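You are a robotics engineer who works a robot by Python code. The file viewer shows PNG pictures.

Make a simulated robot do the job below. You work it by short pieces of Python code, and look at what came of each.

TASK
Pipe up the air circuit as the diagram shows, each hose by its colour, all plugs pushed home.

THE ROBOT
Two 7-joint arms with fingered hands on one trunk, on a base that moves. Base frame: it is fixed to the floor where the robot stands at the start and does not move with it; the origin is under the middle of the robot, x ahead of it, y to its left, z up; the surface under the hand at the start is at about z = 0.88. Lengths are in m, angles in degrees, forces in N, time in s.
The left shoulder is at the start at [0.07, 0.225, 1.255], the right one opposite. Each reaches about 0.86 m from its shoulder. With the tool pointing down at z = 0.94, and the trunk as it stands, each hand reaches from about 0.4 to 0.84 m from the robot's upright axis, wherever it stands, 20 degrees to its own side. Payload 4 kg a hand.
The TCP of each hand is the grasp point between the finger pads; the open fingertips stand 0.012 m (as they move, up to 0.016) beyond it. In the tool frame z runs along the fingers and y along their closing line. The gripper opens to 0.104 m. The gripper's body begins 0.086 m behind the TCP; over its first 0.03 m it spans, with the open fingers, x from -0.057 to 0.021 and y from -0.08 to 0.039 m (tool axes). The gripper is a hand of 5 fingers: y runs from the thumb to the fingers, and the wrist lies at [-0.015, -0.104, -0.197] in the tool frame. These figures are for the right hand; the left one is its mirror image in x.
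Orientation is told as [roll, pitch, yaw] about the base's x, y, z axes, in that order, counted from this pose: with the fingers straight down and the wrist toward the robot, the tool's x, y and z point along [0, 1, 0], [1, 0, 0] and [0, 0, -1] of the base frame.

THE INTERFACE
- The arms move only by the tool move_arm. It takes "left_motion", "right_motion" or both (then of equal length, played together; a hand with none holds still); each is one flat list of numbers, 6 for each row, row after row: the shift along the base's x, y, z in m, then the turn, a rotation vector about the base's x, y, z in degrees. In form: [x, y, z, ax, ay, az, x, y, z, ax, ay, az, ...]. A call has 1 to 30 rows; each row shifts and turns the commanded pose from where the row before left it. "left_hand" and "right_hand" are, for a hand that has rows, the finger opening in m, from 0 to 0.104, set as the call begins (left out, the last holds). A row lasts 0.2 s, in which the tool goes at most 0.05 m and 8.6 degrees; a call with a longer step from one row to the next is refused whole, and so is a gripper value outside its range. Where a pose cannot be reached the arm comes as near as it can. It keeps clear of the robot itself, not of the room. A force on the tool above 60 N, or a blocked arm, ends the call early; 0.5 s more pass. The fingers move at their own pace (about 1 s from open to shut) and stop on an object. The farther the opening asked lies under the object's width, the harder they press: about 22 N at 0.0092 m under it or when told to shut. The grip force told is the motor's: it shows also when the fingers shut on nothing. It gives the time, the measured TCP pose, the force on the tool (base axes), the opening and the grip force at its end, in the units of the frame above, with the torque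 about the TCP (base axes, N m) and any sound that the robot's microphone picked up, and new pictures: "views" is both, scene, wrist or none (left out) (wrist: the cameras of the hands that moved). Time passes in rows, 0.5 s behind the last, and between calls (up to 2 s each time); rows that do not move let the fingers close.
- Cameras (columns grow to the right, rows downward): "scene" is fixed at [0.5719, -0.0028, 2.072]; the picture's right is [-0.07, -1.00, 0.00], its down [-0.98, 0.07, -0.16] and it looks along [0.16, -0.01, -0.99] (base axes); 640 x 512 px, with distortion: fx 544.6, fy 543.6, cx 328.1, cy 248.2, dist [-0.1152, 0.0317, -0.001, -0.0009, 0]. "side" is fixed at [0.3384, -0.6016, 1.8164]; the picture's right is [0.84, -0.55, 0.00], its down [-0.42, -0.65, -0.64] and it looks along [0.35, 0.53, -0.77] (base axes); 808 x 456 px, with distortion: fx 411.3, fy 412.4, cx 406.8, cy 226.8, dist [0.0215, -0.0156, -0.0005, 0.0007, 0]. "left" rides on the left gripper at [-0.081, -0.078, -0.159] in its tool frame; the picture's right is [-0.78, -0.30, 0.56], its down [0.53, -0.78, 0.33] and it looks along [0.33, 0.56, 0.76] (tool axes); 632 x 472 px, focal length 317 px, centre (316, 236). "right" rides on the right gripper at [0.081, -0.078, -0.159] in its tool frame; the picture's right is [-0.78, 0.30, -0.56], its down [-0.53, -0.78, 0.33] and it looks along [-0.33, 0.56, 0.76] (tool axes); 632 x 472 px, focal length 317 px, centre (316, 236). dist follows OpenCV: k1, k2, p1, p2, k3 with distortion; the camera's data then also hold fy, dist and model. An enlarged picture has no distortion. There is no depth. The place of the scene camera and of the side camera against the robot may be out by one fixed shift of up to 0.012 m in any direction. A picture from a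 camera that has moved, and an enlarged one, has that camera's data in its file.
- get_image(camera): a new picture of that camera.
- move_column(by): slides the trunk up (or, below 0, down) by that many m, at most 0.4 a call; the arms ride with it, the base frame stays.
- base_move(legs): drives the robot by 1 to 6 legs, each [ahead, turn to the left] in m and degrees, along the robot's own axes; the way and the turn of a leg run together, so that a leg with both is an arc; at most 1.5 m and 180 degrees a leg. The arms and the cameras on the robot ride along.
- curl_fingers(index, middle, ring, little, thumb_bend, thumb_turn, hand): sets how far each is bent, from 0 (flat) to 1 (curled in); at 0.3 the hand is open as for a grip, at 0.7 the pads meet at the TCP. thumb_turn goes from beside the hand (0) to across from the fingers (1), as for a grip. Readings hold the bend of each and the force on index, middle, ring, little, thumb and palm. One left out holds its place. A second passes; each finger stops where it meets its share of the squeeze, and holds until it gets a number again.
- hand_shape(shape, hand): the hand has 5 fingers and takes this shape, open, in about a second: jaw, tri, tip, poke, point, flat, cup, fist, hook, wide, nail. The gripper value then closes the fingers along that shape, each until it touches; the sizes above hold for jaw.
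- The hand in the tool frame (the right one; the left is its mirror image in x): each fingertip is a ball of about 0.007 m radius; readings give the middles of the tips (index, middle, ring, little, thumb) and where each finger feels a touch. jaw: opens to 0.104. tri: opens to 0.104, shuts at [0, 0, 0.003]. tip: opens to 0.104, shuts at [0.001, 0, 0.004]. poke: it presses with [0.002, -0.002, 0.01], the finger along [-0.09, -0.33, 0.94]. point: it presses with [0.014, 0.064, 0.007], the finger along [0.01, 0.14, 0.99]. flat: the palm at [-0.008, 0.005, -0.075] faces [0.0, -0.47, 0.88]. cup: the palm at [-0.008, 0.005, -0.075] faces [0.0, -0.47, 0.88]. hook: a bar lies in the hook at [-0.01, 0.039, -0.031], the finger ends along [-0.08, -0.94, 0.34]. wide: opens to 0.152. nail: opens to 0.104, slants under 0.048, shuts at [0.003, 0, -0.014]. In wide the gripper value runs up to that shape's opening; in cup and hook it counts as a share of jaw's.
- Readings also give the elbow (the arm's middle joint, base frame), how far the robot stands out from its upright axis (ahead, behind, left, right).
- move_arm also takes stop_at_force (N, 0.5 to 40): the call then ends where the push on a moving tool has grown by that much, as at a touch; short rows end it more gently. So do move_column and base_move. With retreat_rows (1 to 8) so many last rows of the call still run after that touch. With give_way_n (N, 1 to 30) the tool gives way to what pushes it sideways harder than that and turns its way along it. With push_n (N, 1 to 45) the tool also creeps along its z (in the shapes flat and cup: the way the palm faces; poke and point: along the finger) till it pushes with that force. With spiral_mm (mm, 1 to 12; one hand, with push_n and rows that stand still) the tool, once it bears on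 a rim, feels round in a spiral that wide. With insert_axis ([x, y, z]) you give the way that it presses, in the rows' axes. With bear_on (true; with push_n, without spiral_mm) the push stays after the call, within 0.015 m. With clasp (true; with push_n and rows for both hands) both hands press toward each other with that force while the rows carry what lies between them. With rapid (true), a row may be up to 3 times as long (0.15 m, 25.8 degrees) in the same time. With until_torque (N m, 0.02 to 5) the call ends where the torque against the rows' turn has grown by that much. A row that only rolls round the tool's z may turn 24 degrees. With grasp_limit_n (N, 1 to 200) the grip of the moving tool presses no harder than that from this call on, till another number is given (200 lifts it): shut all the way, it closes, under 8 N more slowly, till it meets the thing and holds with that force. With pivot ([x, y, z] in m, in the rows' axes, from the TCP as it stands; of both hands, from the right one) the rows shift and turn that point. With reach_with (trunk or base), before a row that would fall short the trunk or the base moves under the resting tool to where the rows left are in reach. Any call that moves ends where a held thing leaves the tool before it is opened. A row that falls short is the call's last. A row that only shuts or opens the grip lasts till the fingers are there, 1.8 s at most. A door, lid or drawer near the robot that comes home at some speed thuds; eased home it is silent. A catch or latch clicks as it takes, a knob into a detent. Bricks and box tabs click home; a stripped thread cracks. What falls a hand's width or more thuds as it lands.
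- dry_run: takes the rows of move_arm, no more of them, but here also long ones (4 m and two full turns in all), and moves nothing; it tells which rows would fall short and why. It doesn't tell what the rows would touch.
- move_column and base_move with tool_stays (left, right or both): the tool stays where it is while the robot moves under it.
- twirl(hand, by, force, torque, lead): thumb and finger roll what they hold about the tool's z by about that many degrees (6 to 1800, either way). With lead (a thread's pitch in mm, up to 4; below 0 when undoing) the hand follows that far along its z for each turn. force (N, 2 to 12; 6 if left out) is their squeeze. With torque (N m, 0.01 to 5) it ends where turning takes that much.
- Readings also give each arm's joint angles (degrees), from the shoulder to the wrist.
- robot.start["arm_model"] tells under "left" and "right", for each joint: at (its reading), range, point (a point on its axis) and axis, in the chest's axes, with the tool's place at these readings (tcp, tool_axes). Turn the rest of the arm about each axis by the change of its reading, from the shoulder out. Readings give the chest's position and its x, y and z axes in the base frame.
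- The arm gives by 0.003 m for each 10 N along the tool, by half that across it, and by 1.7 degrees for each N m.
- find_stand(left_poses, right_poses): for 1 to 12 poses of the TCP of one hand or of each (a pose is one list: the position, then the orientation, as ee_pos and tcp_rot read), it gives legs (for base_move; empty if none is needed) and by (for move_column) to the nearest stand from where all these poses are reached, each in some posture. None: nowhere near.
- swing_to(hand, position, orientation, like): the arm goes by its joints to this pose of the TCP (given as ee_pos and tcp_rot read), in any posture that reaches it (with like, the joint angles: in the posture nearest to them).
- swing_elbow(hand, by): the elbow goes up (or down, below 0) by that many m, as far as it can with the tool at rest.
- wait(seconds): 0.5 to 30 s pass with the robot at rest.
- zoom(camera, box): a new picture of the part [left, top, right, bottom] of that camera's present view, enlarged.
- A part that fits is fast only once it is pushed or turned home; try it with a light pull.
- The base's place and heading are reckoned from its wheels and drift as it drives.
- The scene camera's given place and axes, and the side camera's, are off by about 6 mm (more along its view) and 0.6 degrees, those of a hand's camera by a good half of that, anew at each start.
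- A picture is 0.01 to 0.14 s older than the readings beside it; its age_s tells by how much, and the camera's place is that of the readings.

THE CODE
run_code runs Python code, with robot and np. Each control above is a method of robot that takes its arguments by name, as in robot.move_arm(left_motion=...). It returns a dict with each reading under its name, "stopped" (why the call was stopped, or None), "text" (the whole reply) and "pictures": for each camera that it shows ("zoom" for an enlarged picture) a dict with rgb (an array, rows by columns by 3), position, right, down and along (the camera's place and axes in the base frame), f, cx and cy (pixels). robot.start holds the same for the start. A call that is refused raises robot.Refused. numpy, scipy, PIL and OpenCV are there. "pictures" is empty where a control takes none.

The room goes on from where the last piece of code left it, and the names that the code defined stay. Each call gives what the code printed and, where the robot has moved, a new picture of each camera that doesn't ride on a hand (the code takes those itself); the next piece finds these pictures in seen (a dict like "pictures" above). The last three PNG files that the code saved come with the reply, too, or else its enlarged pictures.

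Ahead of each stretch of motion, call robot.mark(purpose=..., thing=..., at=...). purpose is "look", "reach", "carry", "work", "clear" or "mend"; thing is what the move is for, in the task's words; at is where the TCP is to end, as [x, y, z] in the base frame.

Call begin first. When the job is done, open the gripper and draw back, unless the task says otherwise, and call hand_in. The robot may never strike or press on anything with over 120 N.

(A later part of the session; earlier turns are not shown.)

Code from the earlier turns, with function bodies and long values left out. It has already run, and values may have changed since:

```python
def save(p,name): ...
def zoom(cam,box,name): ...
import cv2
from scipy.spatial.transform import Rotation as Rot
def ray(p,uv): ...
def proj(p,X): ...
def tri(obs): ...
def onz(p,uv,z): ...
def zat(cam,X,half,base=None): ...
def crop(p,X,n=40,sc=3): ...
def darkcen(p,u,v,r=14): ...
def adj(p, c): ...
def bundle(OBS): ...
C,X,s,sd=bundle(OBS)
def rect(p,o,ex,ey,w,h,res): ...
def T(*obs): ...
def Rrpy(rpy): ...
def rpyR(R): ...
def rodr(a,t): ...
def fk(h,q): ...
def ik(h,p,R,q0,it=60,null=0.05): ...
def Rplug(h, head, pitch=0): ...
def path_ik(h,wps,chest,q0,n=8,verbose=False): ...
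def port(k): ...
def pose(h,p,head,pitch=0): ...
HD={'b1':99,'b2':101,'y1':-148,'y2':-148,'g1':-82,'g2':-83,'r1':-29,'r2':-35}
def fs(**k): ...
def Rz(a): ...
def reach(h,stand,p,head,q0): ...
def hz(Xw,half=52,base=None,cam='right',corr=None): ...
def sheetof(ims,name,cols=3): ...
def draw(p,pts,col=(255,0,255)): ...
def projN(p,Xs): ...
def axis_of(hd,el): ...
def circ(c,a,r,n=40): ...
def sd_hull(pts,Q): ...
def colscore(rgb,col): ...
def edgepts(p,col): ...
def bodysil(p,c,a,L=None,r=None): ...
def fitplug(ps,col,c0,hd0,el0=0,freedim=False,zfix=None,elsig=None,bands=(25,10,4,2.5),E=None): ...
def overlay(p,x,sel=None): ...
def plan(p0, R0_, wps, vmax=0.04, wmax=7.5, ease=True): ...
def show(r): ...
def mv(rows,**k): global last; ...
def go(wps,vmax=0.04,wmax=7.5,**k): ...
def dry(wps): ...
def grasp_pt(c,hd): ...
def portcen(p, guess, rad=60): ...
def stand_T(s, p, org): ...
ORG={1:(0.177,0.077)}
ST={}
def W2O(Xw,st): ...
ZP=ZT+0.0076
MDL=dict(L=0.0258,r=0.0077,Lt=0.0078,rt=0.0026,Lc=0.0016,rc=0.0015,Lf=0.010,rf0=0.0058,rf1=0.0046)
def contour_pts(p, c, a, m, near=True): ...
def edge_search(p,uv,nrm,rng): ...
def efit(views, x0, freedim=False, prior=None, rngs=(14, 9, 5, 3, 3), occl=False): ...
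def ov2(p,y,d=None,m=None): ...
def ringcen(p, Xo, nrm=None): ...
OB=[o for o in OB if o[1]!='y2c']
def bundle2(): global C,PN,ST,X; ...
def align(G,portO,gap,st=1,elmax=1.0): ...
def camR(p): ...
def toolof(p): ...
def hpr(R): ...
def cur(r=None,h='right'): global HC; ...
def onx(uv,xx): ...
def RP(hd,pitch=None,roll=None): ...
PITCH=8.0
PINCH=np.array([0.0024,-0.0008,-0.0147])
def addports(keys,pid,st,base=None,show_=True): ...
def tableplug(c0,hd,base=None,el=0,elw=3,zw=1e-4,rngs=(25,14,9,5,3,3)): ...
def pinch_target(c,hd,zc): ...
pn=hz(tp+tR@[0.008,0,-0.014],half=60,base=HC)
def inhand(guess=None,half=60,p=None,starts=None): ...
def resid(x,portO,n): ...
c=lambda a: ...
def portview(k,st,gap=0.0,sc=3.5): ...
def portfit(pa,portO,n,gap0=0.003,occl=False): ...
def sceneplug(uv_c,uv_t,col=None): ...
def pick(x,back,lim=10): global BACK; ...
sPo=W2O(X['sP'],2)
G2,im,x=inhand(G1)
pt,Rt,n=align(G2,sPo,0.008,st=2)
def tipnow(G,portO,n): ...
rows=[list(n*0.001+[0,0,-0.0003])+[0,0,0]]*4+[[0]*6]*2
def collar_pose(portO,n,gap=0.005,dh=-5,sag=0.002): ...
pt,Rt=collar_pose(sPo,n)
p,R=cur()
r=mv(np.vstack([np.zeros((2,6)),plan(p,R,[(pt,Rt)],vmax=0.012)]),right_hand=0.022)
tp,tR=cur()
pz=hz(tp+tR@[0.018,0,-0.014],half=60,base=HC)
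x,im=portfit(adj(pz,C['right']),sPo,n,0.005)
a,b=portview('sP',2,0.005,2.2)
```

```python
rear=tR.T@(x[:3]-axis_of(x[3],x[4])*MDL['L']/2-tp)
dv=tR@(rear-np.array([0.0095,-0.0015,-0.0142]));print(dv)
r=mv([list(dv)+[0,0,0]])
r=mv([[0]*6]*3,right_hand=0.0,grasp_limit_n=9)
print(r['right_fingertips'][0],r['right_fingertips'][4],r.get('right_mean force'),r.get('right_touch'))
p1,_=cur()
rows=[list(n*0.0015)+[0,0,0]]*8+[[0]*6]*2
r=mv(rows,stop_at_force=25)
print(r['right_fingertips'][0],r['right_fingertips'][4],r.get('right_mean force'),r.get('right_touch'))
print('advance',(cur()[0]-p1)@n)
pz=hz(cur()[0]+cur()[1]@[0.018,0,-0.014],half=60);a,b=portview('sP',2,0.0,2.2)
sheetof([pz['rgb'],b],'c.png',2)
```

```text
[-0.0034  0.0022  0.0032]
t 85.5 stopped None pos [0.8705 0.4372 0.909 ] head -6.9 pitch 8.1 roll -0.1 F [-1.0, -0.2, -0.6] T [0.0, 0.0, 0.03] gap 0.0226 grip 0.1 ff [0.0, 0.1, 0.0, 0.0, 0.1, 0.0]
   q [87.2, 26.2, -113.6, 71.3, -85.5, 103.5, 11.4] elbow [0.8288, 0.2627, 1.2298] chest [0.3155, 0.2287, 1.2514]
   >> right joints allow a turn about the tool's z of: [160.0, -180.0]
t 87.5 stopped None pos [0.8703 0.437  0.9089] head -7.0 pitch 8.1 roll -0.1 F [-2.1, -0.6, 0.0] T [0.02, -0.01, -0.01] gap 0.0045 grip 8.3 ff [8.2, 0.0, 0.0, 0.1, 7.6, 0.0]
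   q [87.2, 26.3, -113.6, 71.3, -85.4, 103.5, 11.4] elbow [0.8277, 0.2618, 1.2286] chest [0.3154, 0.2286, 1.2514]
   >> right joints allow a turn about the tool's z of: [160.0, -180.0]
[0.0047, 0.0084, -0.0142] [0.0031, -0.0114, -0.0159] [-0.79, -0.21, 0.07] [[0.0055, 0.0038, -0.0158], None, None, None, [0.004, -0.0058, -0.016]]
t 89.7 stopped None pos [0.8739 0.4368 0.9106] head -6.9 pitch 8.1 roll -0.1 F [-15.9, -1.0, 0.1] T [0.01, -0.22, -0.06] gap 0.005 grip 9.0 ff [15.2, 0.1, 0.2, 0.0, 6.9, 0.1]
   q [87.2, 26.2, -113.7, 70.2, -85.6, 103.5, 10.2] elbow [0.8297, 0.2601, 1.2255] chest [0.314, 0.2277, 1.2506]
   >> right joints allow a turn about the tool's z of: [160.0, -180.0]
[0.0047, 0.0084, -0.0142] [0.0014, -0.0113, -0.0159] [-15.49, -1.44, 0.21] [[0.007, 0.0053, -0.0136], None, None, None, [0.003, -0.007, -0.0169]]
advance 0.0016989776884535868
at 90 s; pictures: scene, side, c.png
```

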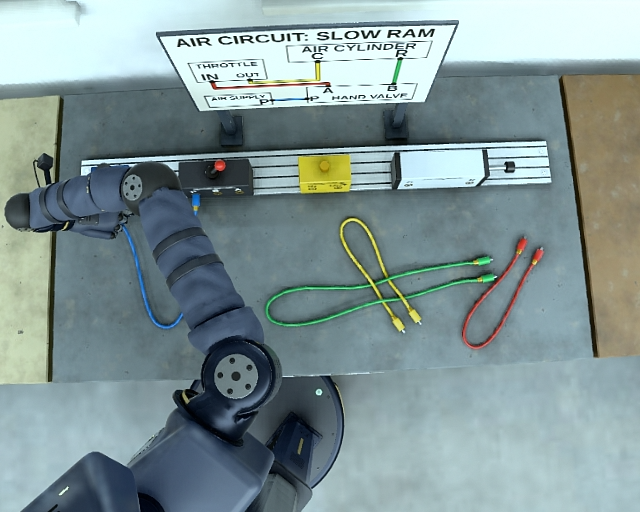

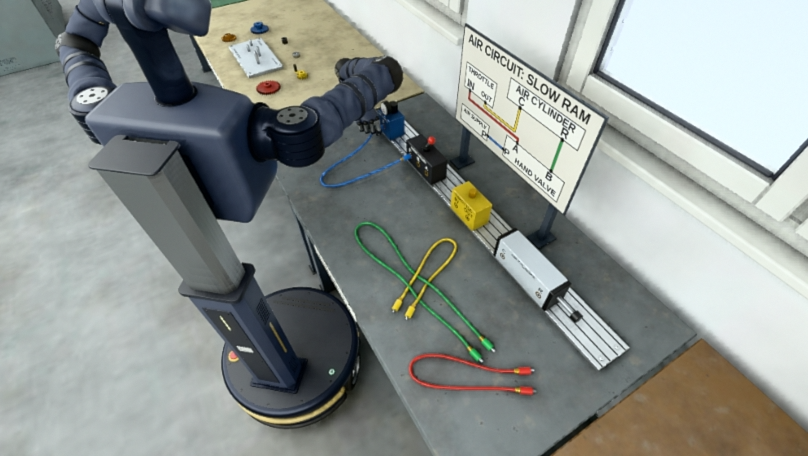

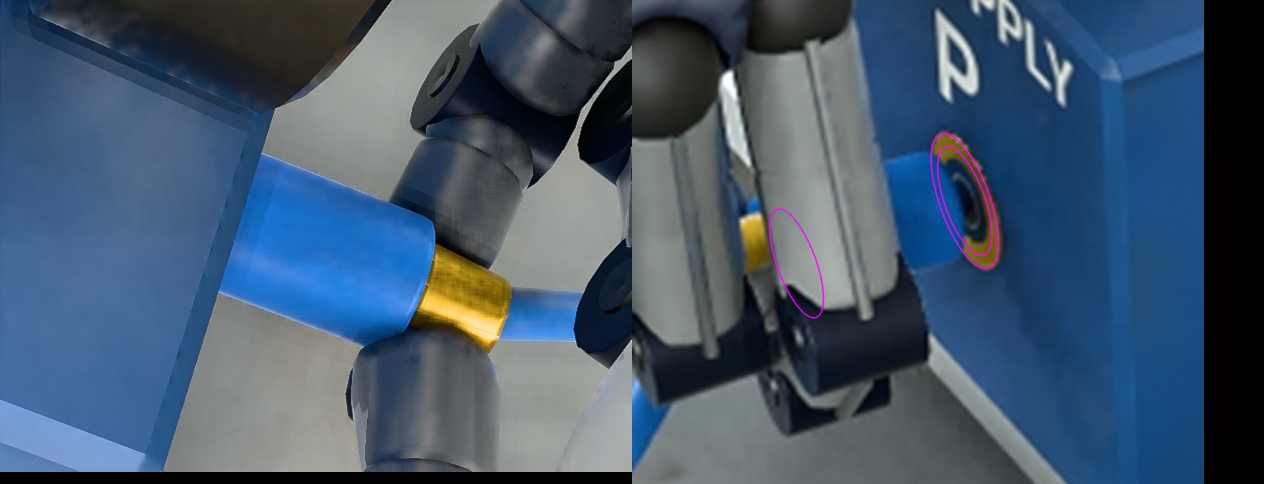

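```python
rows=[list(n*0.001+[0,0,-0.001])+[0,0,0]]*2+[list(n*0.0015)+[0,0,0]]*3+[[0]*6]*2
r=mv(rows,stop_at_force=12)
print(r['right_fingertips'][0],r['right_fingertips'][4],r.get('right_mean force'),r.get('right_touch'))
print('advance',(cur()[0]-p1)@n)
pz=hz(cur()[0]+cur()[1]@[0.018,0,-0.014],half=60);a,b=portview('sP',2,0.0,2.2)
sheetof([pz['rgb'],b],'c.png',2)
```

```text
t 91.3 stopped None pos [0.8791 0.438  0.9086] head -6.9 pitch 8.1 roll -0.1 F [-19.9, -2.1, -0.7] T [0.06, -0.31, -0.1] gap 0.0052 grip 9.3 ff [18.2, 0.1, 0.0, 0.0, 6.3, 0.1]
   q [86.9, 25.9, -113.8, 68.7, -85.9, 103.3, 9.1] elbow [0.8298, 0.2639, 1.226] chest [0.3117, 0.2277, 1.2511]
   >> right joints allow a turn about the tool's z of: [160.0, -170.0]
   >> heard: snap
[0.0045, 0.0096, -0.0131] [0.0012, -0.0105, -0.0167] [-20.33, -3.03, -0.14] [[0.0069, 0.0064, -0.0144], None, None, None, [0.0028, -0.0047, -0.0158]]
advance 0.0069267423115967775
at 91 s; pictures: scene, side, c.png
```

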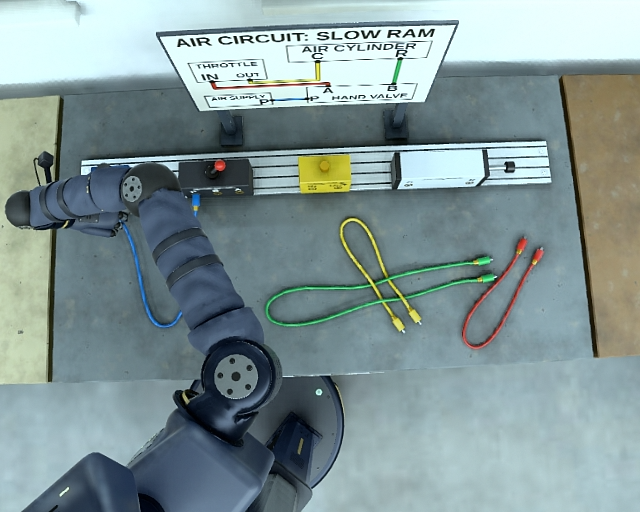

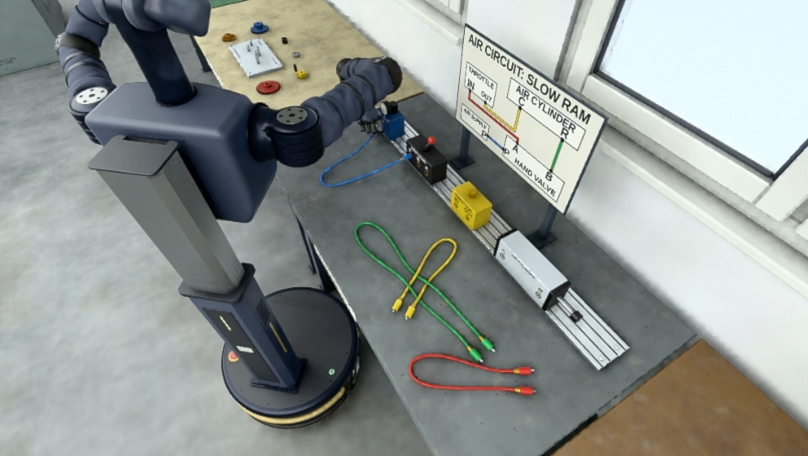

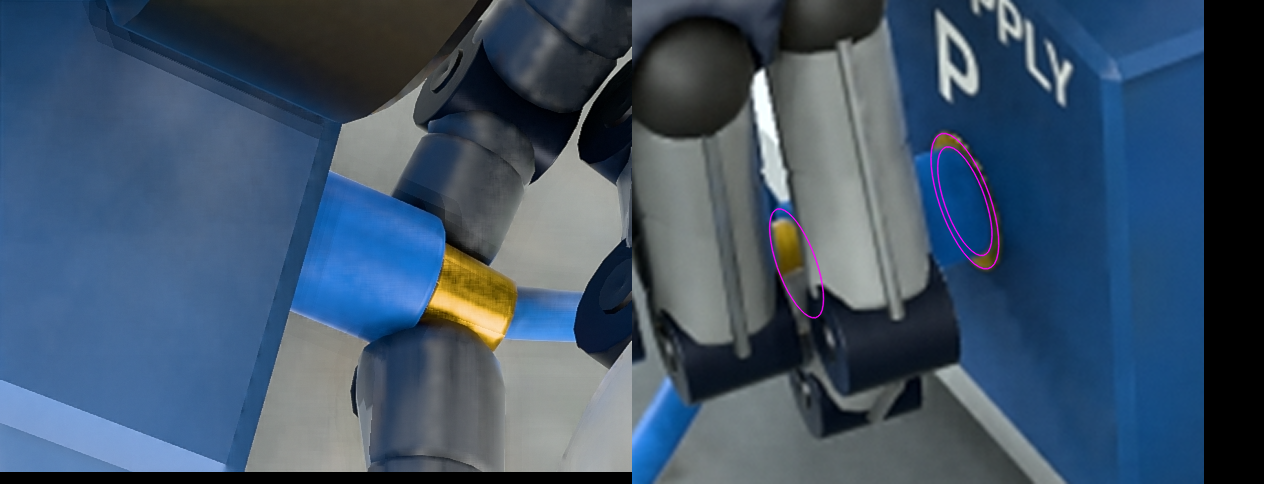

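```python
def release(n,unload=0.012,up=0.05,back=0.03,thing='plug',extra=None):
    p,R=cur()
    robot.mark(purpose='clear',thing=thing,at=[float(v) for v in (extra[-1][0] if extra else p-n*back+[0,0,up])])
    mv([list(-n*unload/2)+[0,0,0]]*2)
    p,R=cur()
    wps=[(p-n*0.003+[0,0,0.022],R)]+(extra or [(p-n*back+[0,0,up],R)])
    return mv(np.vstack([np.zeros((2,6)),plan(p,R,wps,vmax=0.03)]),right_hand=0.026)
r=release(n,0.012,thing='blue hose plug in air supply P',extra=[([0.83,0.435,0.97],RP(-12)),([0.74,0.41,1.0],RP(-30))])
a,b=portview('sP',2,0.0,2.2)
robot.mark(purpose='reach',thing='green hose plug',at=[float(v) for v in X['g2c']])
r=robot.base_move(legs=[[0,-36]]);last=r;show(r);print(r['robot x, y, heading'])
tp,tR=cur();print(tp,hpr(tR))
sheetof([a,HC['rgb']],'c.png',2)
```

```text
t 92.2 stopped None pos [0.8782 0.4377 0.9086] head -7.0 pitch 8.2 roll -0.0 F [-1.9, -0.6, 1.2] T [0.0, -0.03, -0.01] gap 0.0049 grip 9.4 ff [8.6, 0.0, 0.0, 0.1, 7.3, 0.0]
   q [87.1, 26.2, -113.6, 70.1, -85.9, 103.4, 10.4] elbow [0.8333, 0.26, 1.2277] chest [0.316, 0.2287, 1.2513]
   >> right joints allow a turn about the tool's z of: [160.0, -180.0]
t 95.1 stopped None pos [0.7449 0.4094 1.0005] head -29.7 pitch 7.7 roll -0.4 F [1.2, 1.3, 0.1] T [-0.01, -0.01, 0.0] gap 0.0259 grip 0.0 ff [0.0, 0.0, 0.0, 0.1, 0.0, 0.1]
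   q [98.7, 31.1, -112.8, 95.8, -61.2, 100.8, 50.1] elbow [0.8386, 0.2338, 1.2939] chest [0.3158, 0.2269, 1.2581]
   >> right joints allow a turn about the tool's z of: [120.0, -220.0]
t 97.8 stopped None pos [0.7692 0.1233 0.9998] head -65.6 pitch 7.6 roll -0.3 F [-0.1, 0.4, 0.4] T [0.01, 0.02, -0.06] gap 0.0259 grip 0.0 ff [0.0, 0.0, 0.1, 0.0, 0.0, 0.0]
   q [98.5, 31.0, -112.8, 95.6, -61.2, 100.9, 50.0] elbow [0.7432, -0.0739, 1.2923] chest [0.3158, 0.2273, 1.2581]
[0.3136, 0.2273, 11.2]
[0.7679 0.1234 0.9998] [-65.72   7.64  -0.15]
at 98 s; pictures: scene, side, c.png
```

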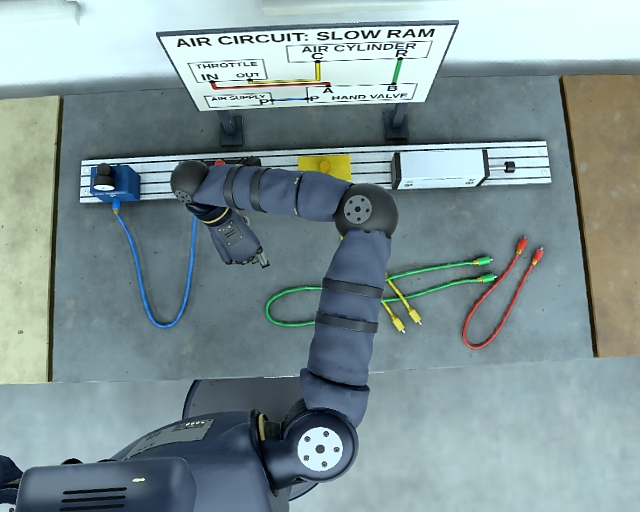

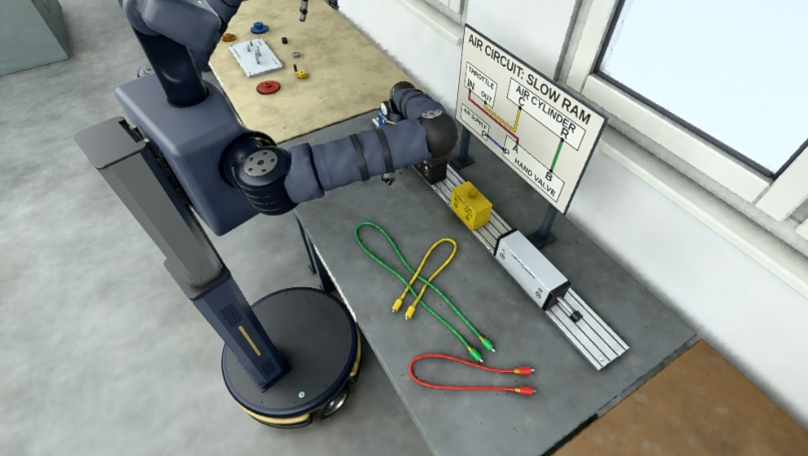

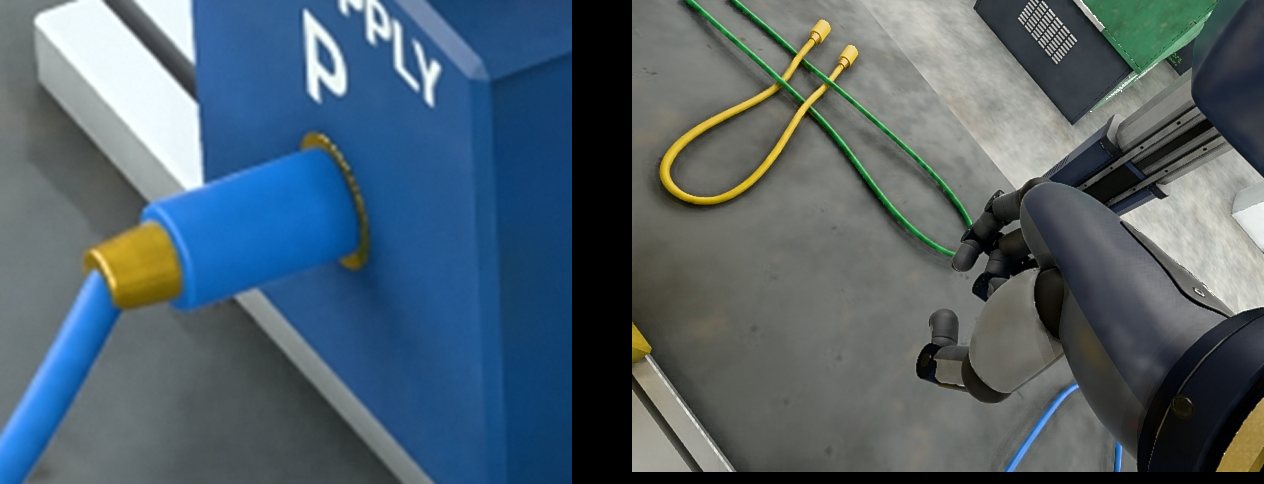

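```python
tp,tR=cur()
pt_=hz(tp+tR@[0.005,-0.035,-0.022],half=55,base=HC);pi_=hz(tp+tR@[0.005,0.03,-0.025],half=55,base=HC)
def grid(p,xx,ys,zs):
    pa=adj(p,C['right']);im=np.ascontiguousarray(p['rgb'].astype(np.uint8)).copy();im=np.clip(im*1.6,0,255).astype(np.uint8)
    for y in ys:
        for z in zs:
            u,v=proj(pa,tp+tR@np.array([xx,y/1000,z/1000]));cv2.circle(im,(int(u),int(v)),2,(255,0,255),-1)
            if y%10==0 and z%10==0: cv2.putText(im,'%d,%d'%(y,z),(int(u)+3,int(v)),0,0.35,(255,255,0),1)
    return im
sheetof([grid(pt_,0.0125,range(-60,-19,5),range(-40,-4,5)),grid(pi_,0.012,range(15,56,5),range(-40,-4,5))],'c.png',2)
print(last['right_fingertips'])
```

```text
[[0.0011, 0.021, -0.0132], [-0.0077, -0.0043, -0.0466], [-0.0247, -0.0067, -0.0552], [-0.0358, -0.0076, -0.0621], [0.0015, -0.021, -0.0151]]
at 98 s; pictures: c.png
```

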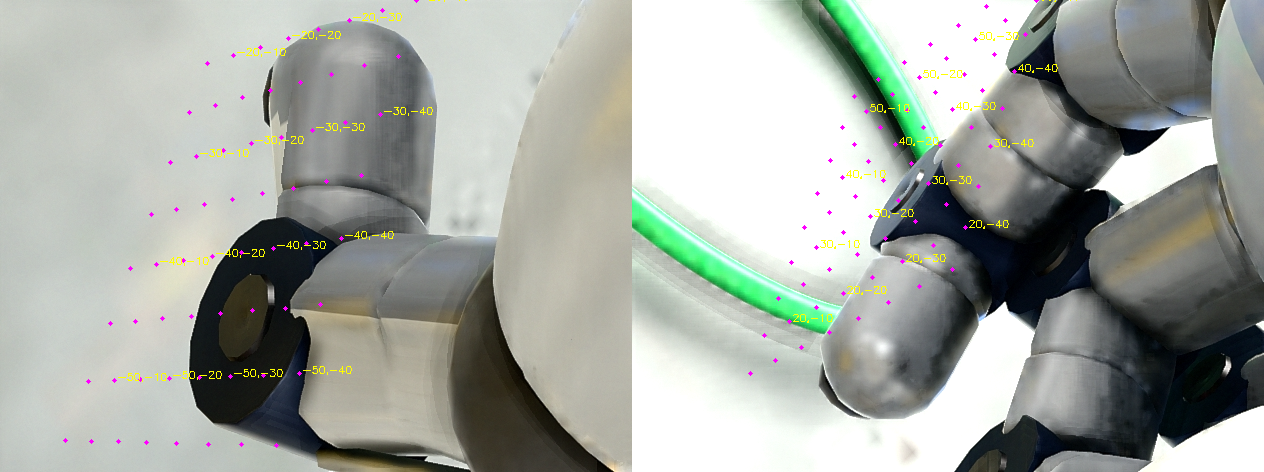

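```python
ORG[3]=(0.316,0.227);ST[3]=ST[2].copy()
def addplug(k,hd,pid,st):
    x,im=tableplug(W2O(X[k+'c'],st),hd)
    p=hz(x[:3],base=HC);OB.append(('right',k+'c',p,proj(adj(p,C['right']),x[:3]),1.5,pid,st));return x,im
COL=MDL['L']/2+0.0062
BACK=COL
pt,Rt=pinch_target(W2O(X['g2c'],3),HD['g2'],ZP+0.03)
robot.mark(purpose='reach',thing='green hose plug',at=[float(v) for v in pt-[0,0,0.03]])
r=go([([0.70,-0.25,0.965],RP(-80)),(pt,Rt)],vmax=0.045,right_hand=0.022)
tp,tR=cur()
x2,im2=addplug('g2',HD['g2'],'p9',3)
x1,im1=addplug('g1',HD['g1'],'p9',3)
SD=bundle2()
sheetof([im2,im1,HC['rgb']],'c.png',3)
```

```text
t 100.8 stopped None pos [ 0.6702 -0.3485  0.9034] head -83.3 pitch 8.0 roll -0.3 F [0.3, 0.0, 0.0] T [0.01, -0.03, -0.02] gap 0.0227 grip 0.1 ff [0.0, 0.0, 0.0, 0.1, 0.0, 0.0]
   q [95.9, 92.7, -124.8, 87.5, -95.8, 97.9, 3.4] elbow [0.4958, -0.3028, 1.2447] chest [0.316, 0.2274, 1.2588]
   >> right joints allow a turn about the tool's z of: [180.0, -270.0]
plug [  0.6716  -0.3653   0.8884 -83.0956   0.1992] rms 0.50 123
plug [  0.7115  -0.3612   0.8884 -82.6959   0.231 ] rms 0.56 124
rms 0.44 max 1.8 right [ 1.57  0.58 -1.65] [ 0.387 -0.105  0.32 ] sd [0.57 0.58 0.97] [0.118 0.096 0.137]
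stand 1 [-0.3763 -1.4545] -0.118
stand 2 [-2.4684 -1.9153] -0.063
stand 3 [-6.8136 -8.4188] 0.48
  pose p8 [-0.01  0.14 -0.  ] [-0.011 -0.001 -0.006]
  pose p9 [ 0.07 -0.07 -0.13] [ 0.009  0.005 -0.003]
  pose right0 [ 0.05 -0.05 -0.07] [ 0.029 -0.     0.03 ]
outliers []
at 101 s; pictures: scene, side, c.png
```

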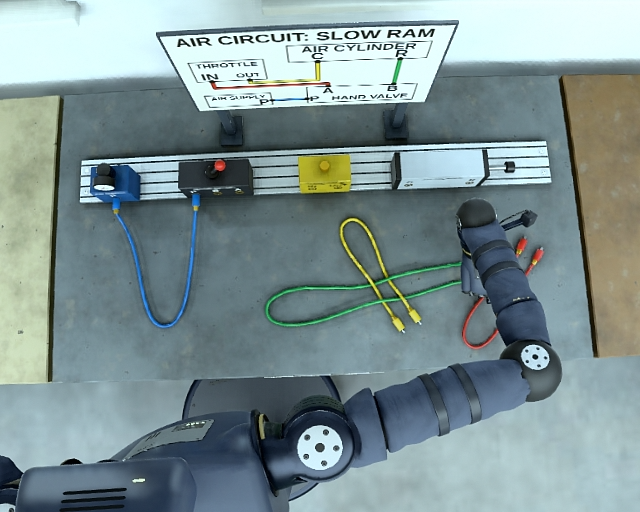

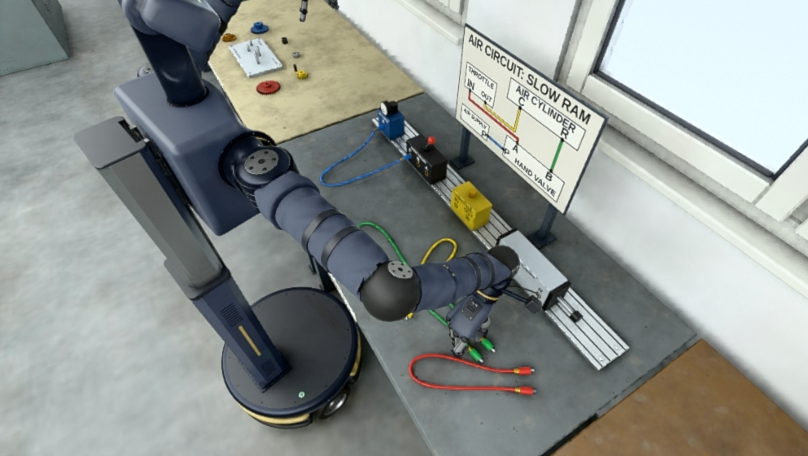

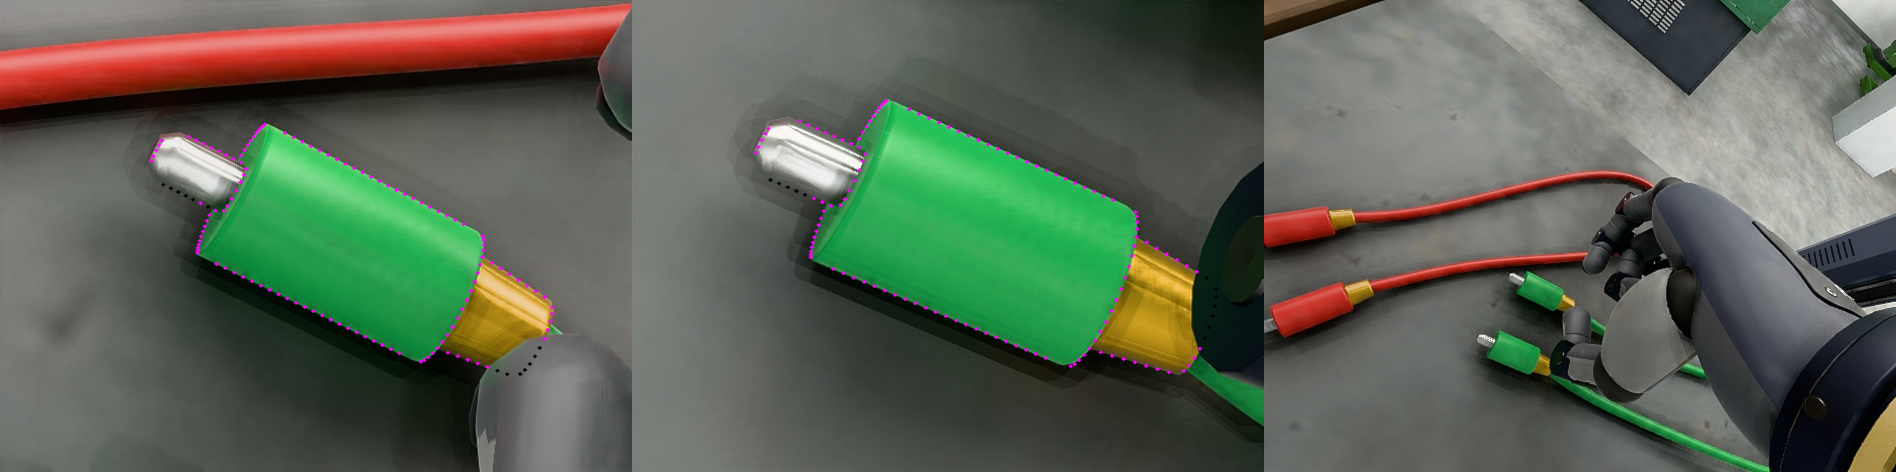

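```python
THUMB=(np.array([(248,315),(270,280),(335,264),(390,283),(420,326),(420,400),(470,400),(505,325),(474,305),(474,255),(520,180),(640,150),(640,480),(248,480)],float)-[pn['cx'],pn['cy']])/pn['f']
def inhand(guess,half=60,p=None,starts=None):
    tp,tR=cur() if p is None else toolof(p)
    c0,a0=guess
    if p is None: p=hz(tp+tR@(c0*[1,0,0]+[0.002,0,-0.014]),half=half,base=HC)
    pa=adj(p,C['right']);ft=np.array(last['right_fingertips']);ym=(ft[0,1]+ft[4,1])/2+0.0005
    best=None
    for dx,dyaw,dp in starts or [(0,0,0),(0.002,0,0),(-0.002,0,0),(0,6,0),(0,-6,0),(0,0,8),(0,0,-8),(0,12,0),(0,-12,0),(0,0,16),(0,0,-16)]:
        Rr=Rot.from_euler('zy',[dyaw,dp],degrees=True);a=tR@Rr.apply(a0);c=PINCH+Rr.apply(c0-PINCH)+[dx,0,0]
        x0=list(tp+tR@c)+[np.degrees(np.arctan2(a[1],a[0])),np.degrees(np.arcsin(a[2]))]
        def pr(z):
            c=tR.T@(z[:3]-tp);a=tR.T@axis_of(z[3],z[4]);q=c+a/a[0]*(0.003-c[0])
            return np.array([(q[1]-ym)/0.0003,(q[2]+0.0145)/0.001])
        x,e,dat=efit([(pa,0)],x0,prior=pr,occl=True,rngs=(20,12,7,4,3,3))
        sc=e/max(dat[0][2].sum(),1)
        if best is None or sc<best[0]: best=(sc,x,e,dat)
        if e<0.56 and dat[0][2].sum()>92: break
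    _,x,e,dat=best
    c=tR.T@(x[:3]-tp);a=tR.T@axis_of(x[3],x[4])
    print('in hand c',(c*1000).round(2),'at pinch',((c+a/a[0]*(0.003-c[0]))*1000).round(1),'ym %.1f'%(ym*1000),'axis yaw %.1f pitch %.1f'%(np.degrees(np.arctan2(a[1],a[0])),np.degrees(np.arcsin(a[2]))),'world hd %.1f el %.1f'%(x[3],x[4]),'rms %.2f'%e,dat[0][2].sum())
    return (c,a),ov2(pa,x,dat[0]),x
def fing(r): print('   tips',r['right_fingertips'][0],r['right_fingertips'][4],'touch',r.get('right_touch'),'meanF',r.get('right_mean force'))
def pick(x,back,lim=9,push=3.5):
    global BACK
    BACK=back
    pt,Rt=pinch_target(x[:3],x[3],ZP+0.001)
    go([(pt,Rt)],vmax=0.012)
    r=mv([[0]*6]*3,push_n=push);fing(r)
    r=mv([[0]*6]*4,push_n=push,right_hand=0.0,grasp_limit_n=lim);fing(r)
    a0=np.array([np.cos(np.radians(PITCH)),0,np.sin(np.radians(PITCH))])
    G,im,xx=inhand((PINCH+a0*back,a0))
    print(cur()[0]-pt);return G,im
G0,im=pick(x2,COL)
sheetof([im,HC['rgb']],'c.png',2)
```

```text
t 102.1 stopped None pos [ 0.6687 -0.3445  0.8765] head -83.0 pitch 8.0 roll -0.5 F [-2.2, 1.1, 5.5] T [0.04, -0.28, 0.06] gap 0.0225 grip 0.1 ff [0.0, 0.0, 0.0, 0.0, 6.4, 0.0]
   q [92.2, 89.7, -127.3, 85.7, -93.9, 91.6, 4.0] elbow [0.5088, -0.3002, 1.2473] chest [0.3146, 0.2303, 1.2581]
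   >> right joints allow a turn about the tool's z of: [330.0, -110.0]
t 103.1 stopped None pos [ 0.6704 -0.3443  0.8765] head -82.9 pitch 8.0 roll -0.5 F [-0.6, 0.3, 2.9] T [-0.01, -0.12, -0.01] gap 0.0224 grip 0.0 ff [0.0, 0.1, 0.1, 0.0, 3.1, 0.0]
   q [92.2, 89.6, -127.3, 85.7, -93.8, 91.7, 4.1] elbow [0.5135, -0.2983, 1.2498] chest [0.3149, 0.23, 1.258]
   >> right joints allow a turn about the tool's z of: [330.0, -110.0]
   tips [0.0019, 0.0174, -0.0147] [0.0029, -0.0193, -0.0147] touch [None, None, None, None, [0.0024, -0.0403, -0.0118]] meanF [-0.95, 1.22, 4.49]
t 106.2 stopped None pos [ 0.6695 -0.3452  0.8746] head -82.9 pitch 8.1 roll -0.3 F [-0.1, 0.4, 3.3] T [-0.01, 0.01, 0.03] gap 0.0047 grip 9.1 ff [7.2, 0.0, 0.0, 0.0, 7.0, 0.0]
   q [91.7, 89.2, -127.4, 85.2, -93.5, 91.4, 4.0] elbow [0.5146, -0.298, 1.2473] chest [0.315, 0.2299, 1.258]
   >> right joints allow a turn about the tool's z of: [330.0, -110.0]
   tips [0.0036, 0.0085, -0.0134] [0.0021, -0.0111, -0.0157] touch [[0.0041, 0.0032, -0.0134], None, None, None, [0.003, -0.0056, -0.0139]] meanF [-0.23, 0.74, 3.36]
in hand c [ 23.26  -2.44 -12.38] at pinch [  3.   -1.8 -13.2] ym -0.8 axis yaw -1.7 pitch 2.3 world hd -81.3 el 5.7 rms 0.60 108
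[ 0.0001  0.0014 -0.0002]
at 106 s; pictures: scene, side, c.png
```

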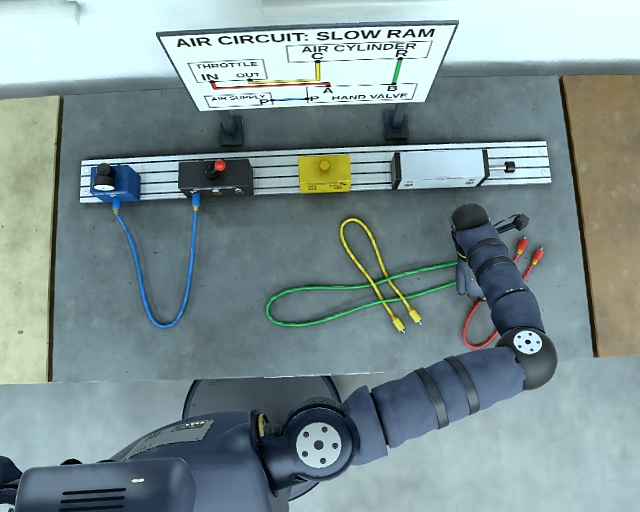

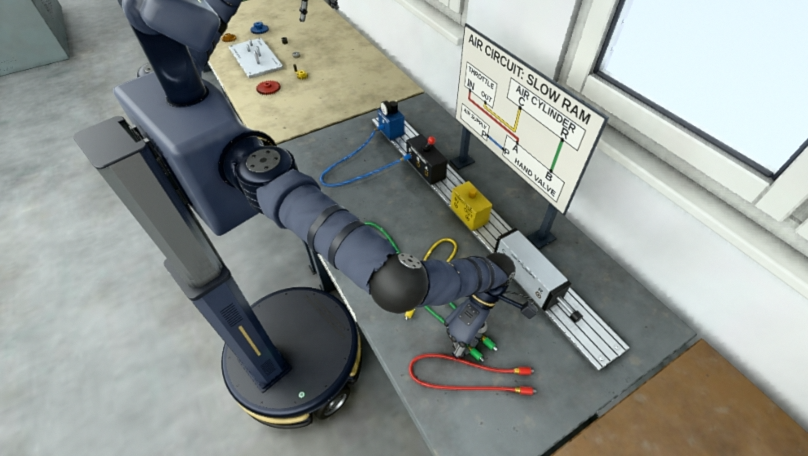

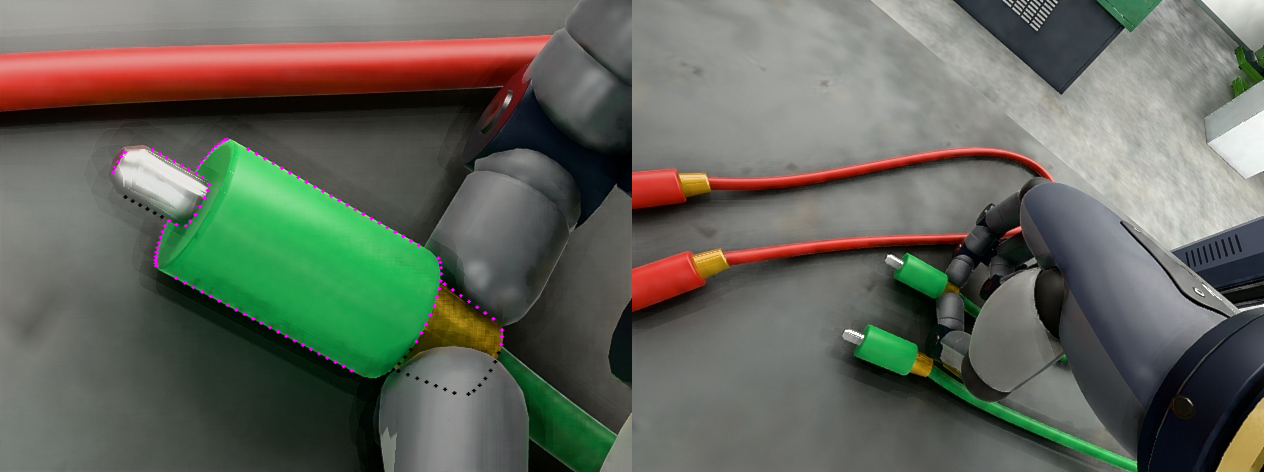

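```python
vBo=W2O(X['vB'],3)
robot.mark(purpose='carry',thing='green hose plug to hand valve B',at=[float(v) for v in vBo+[-0.034,0,-0.014]])
p,R=cur()
r=go([(p+[0,0,0.016],R),(p+[0,0.01,0.05],RP(-80))],vmax=0.012);fing(r)
G1,im,x=inhand(G0)
sheetof([im,HC['rgb']],'c.png',2)
```

```text
t 107.8 stopped None pos [ 0.6687 -0.3375  0.9201] head -80.0 pitch 7.9 roll 0.1 F [0.9, 0.2, -0.1] T [-0.02, 0.03, -0.03] gap 0.0041 grip 9.0 ff [5.6, 0.0, 0.0, 0.0, 5.4, 0.0]
   q [95.1, 94.6, -120.4, 92.4, -98.2, 101.9, 3.0] elbow [0.4851, -0.3023, 1.2459] chest [0.3157, 0.227, 1.2584]
   >> right joints allow a turn about the tool's z of: [180.0, -270.0]
   tips [0.0036, 0.0085, -0.0134] [0.0021, -0.0111, -0.0157] touch [[0.0037, 0.0026, -0.0119], None, None, None, [0.0031, -0.006, -0.0142]] meanF None
in hand c [ 23.19  -2.3  -11.34] at pinch [  3.   -1.7 -11.9] ym -0.8 axis yaw -1.7 pitch 1.6 world hd -78.2 el 6.1 rms 0.58 110
at 108 s; pictures: scene, side, c.png
```

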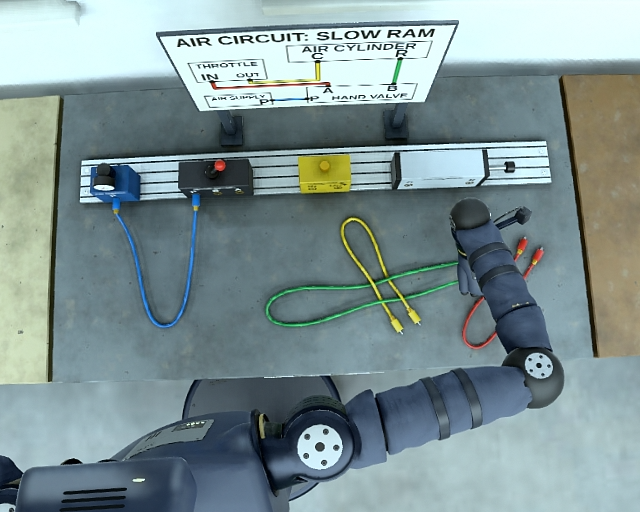

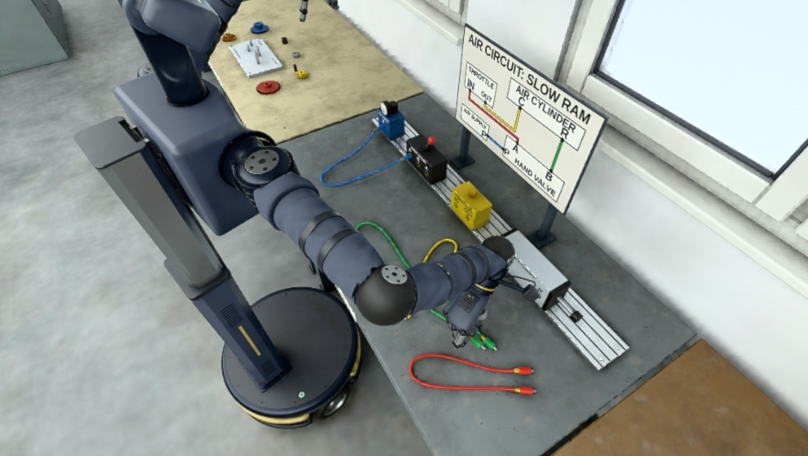

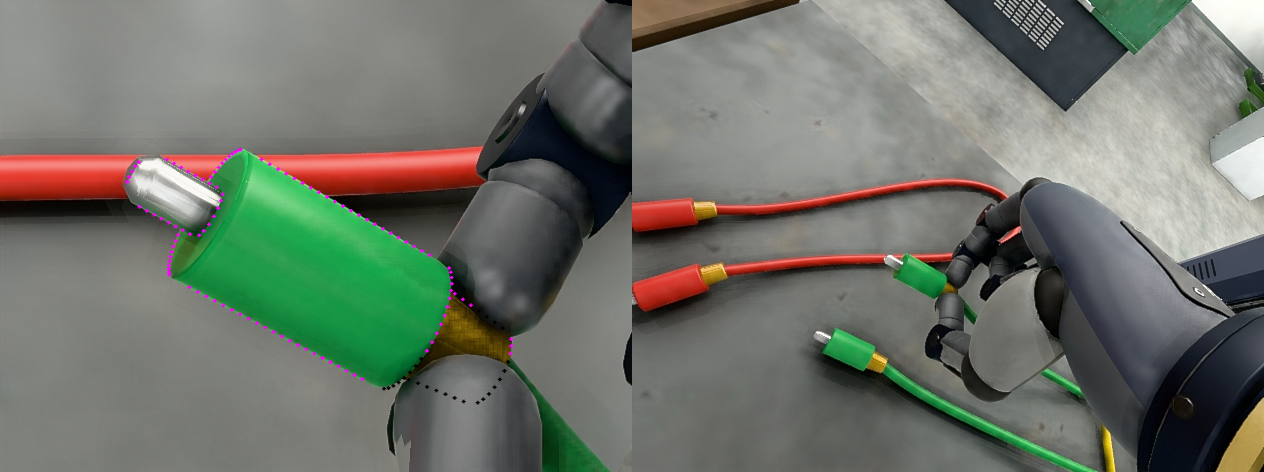

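```python
p,R=cur()
for W in [[([0.63,-0.2,1.05],RP(-75)),([0.60,0.0,1.15],RP(-55)),([0.62,0.19,1.12],RP(-25,5)),([0.78,0.215,0.92],RP(-3,3))],
          [([0.60,-0.2,0.99],RP(-80)),([0.58,0.0,1.02],RP(-75)),([0.60,0.19,1.02],RP(-45,5)),([0.78,0.215,0.92],RP(-3,3))],
          [([0.63,-0.2,1.02],RP(-70)),([0.64,0.0,1.08],RP(-40)),([0.64,0.19,1.06],RP(-15,5)),([0.78,0.215,0.92],RP(-3,3))]]:
    dry(W);print()
```

```text
right hand would fall short: row 3, 4 (row 3: joint 1, 2 at its end (1 is at the shoulder); short by 0.085 m and 14.0 degrees; another posture of the arm reaches the last pose; with reach_with the robot looks for a place from which the rows are in reach)
right fingertips at the last pose, as now bent (base frame): [[0.786, 0.207, 0.937], [0.772, 0.217, 0.981], [0.755, 0.22, 0.986], [0.743, 0.223, 0.991], [0.785, 0.226, 0.939]]

every row is in reach
right fingertips at the last pose, as now bent (base frame): [[0.786, 0.207, 0.937], [0.772, 0.217, 0.981], [0.755, 0.22, 0.986], [0.743, 0.223, 0.991], [0.785, 0.226, 0.939]]

right hand would fall short: row 3, 4 (row 3: joint 1, 2 at its end (1 is at the shoulder); short by 0.102 m and 14.0 degrees; another posture of the arm reaches the last pose; with reach_with the robot looks for a place from which the rows are in reach)
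right fingertips at the last pose, as now bent (base frame): [[0.786, 0.207, 0.937], [0.772, 0.217, 0.981], [0.755, 0.22, 0.986], [0.743, 0.223, 0.991], [0.785, 0.226, 0.939]]
at 108 s; pictures: scene, side
```

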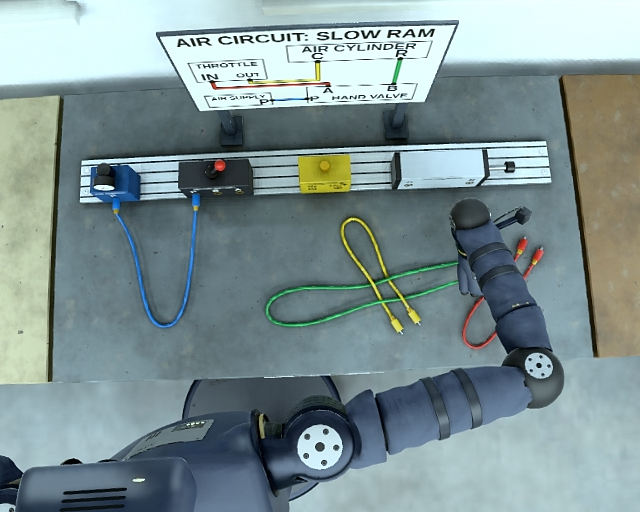

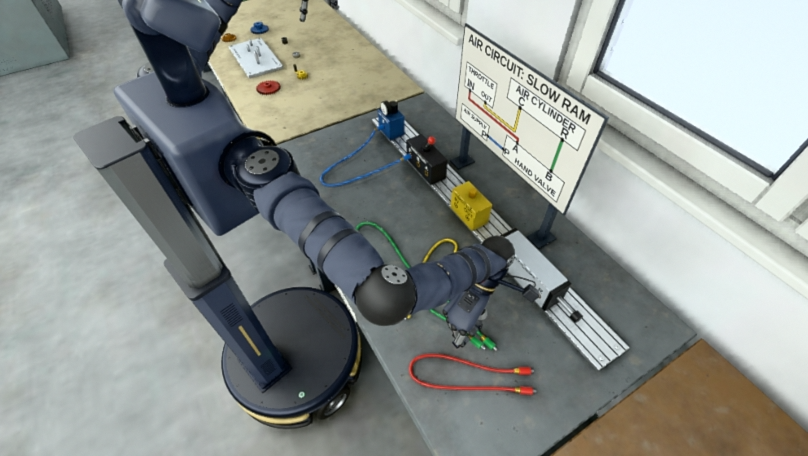

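```python
r=go([([0.61,-0.22,0.99],RP(-80)),([0.585,-0.04,1.02],RP(-76))],vmax=0.03);fing(r)
tp,tR=cur();save(HC,'c.png')
```

```text
t 111.0 stopped None pos [ 0.585  -0.0396  1.0228] head -76.5 pitch 8.3 roll -0.3 F [0.1, -0.2, 0.2] T [0.01, 0.01, 0.01] gap 0.004 grip 4.4 ff [4.7, 0.0, 0.0, 0.0, 4.3, 0.0]
   q [93.2, 75.7, -102.5, 141.3, -66.6, 106.0, 69.1] elbow [0.5889, -0.2707, 1.2555] chest [0.3152, 0.2272, 1.2532]
   >> right joints allow a turn about the tool's z of: [80.0, -20.0]
   tips [0.0036, 0.0085, -0.0134] [0.0033, -0.0114, -0.0153] touch [[0.0052, 0.0034, -0.0127], None, None, None, [0.0034, -0.0061, -0.0116]] meanF None
at 112 s; pictures: scene, side, c.png
```

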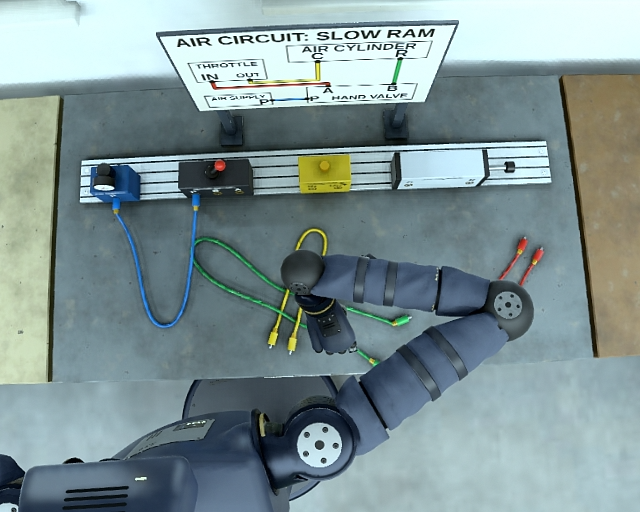

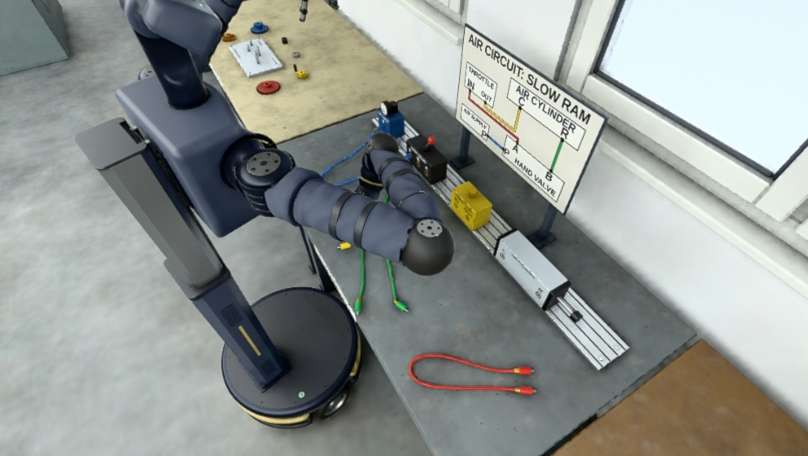

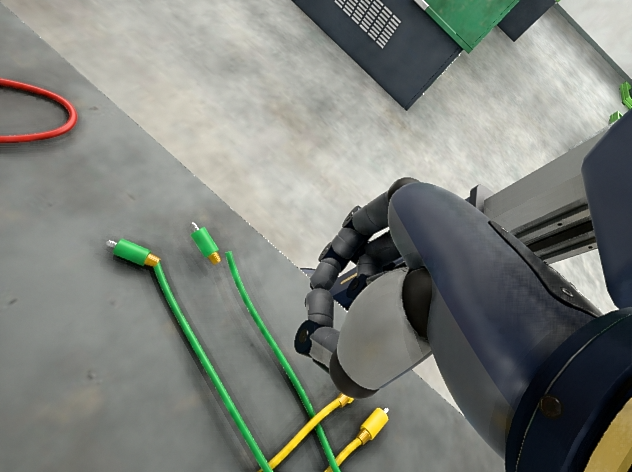

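```python
tp,tR=cur()
p1_=zoom('scene',[180,200,440,400],'a');p2_=zoom('side',[310,230,440,330],'b')
p3_=robot.zoom(camera='right',box=[90,190,290,340])['pictures']['zoom']
sheetof([p1_['rgb'],p2_['rgb'],p3_['rgb'],HC['rgb']],'c.png',2)
```

```text
at 112 s; pictures: a.png, b.png, c.png
```

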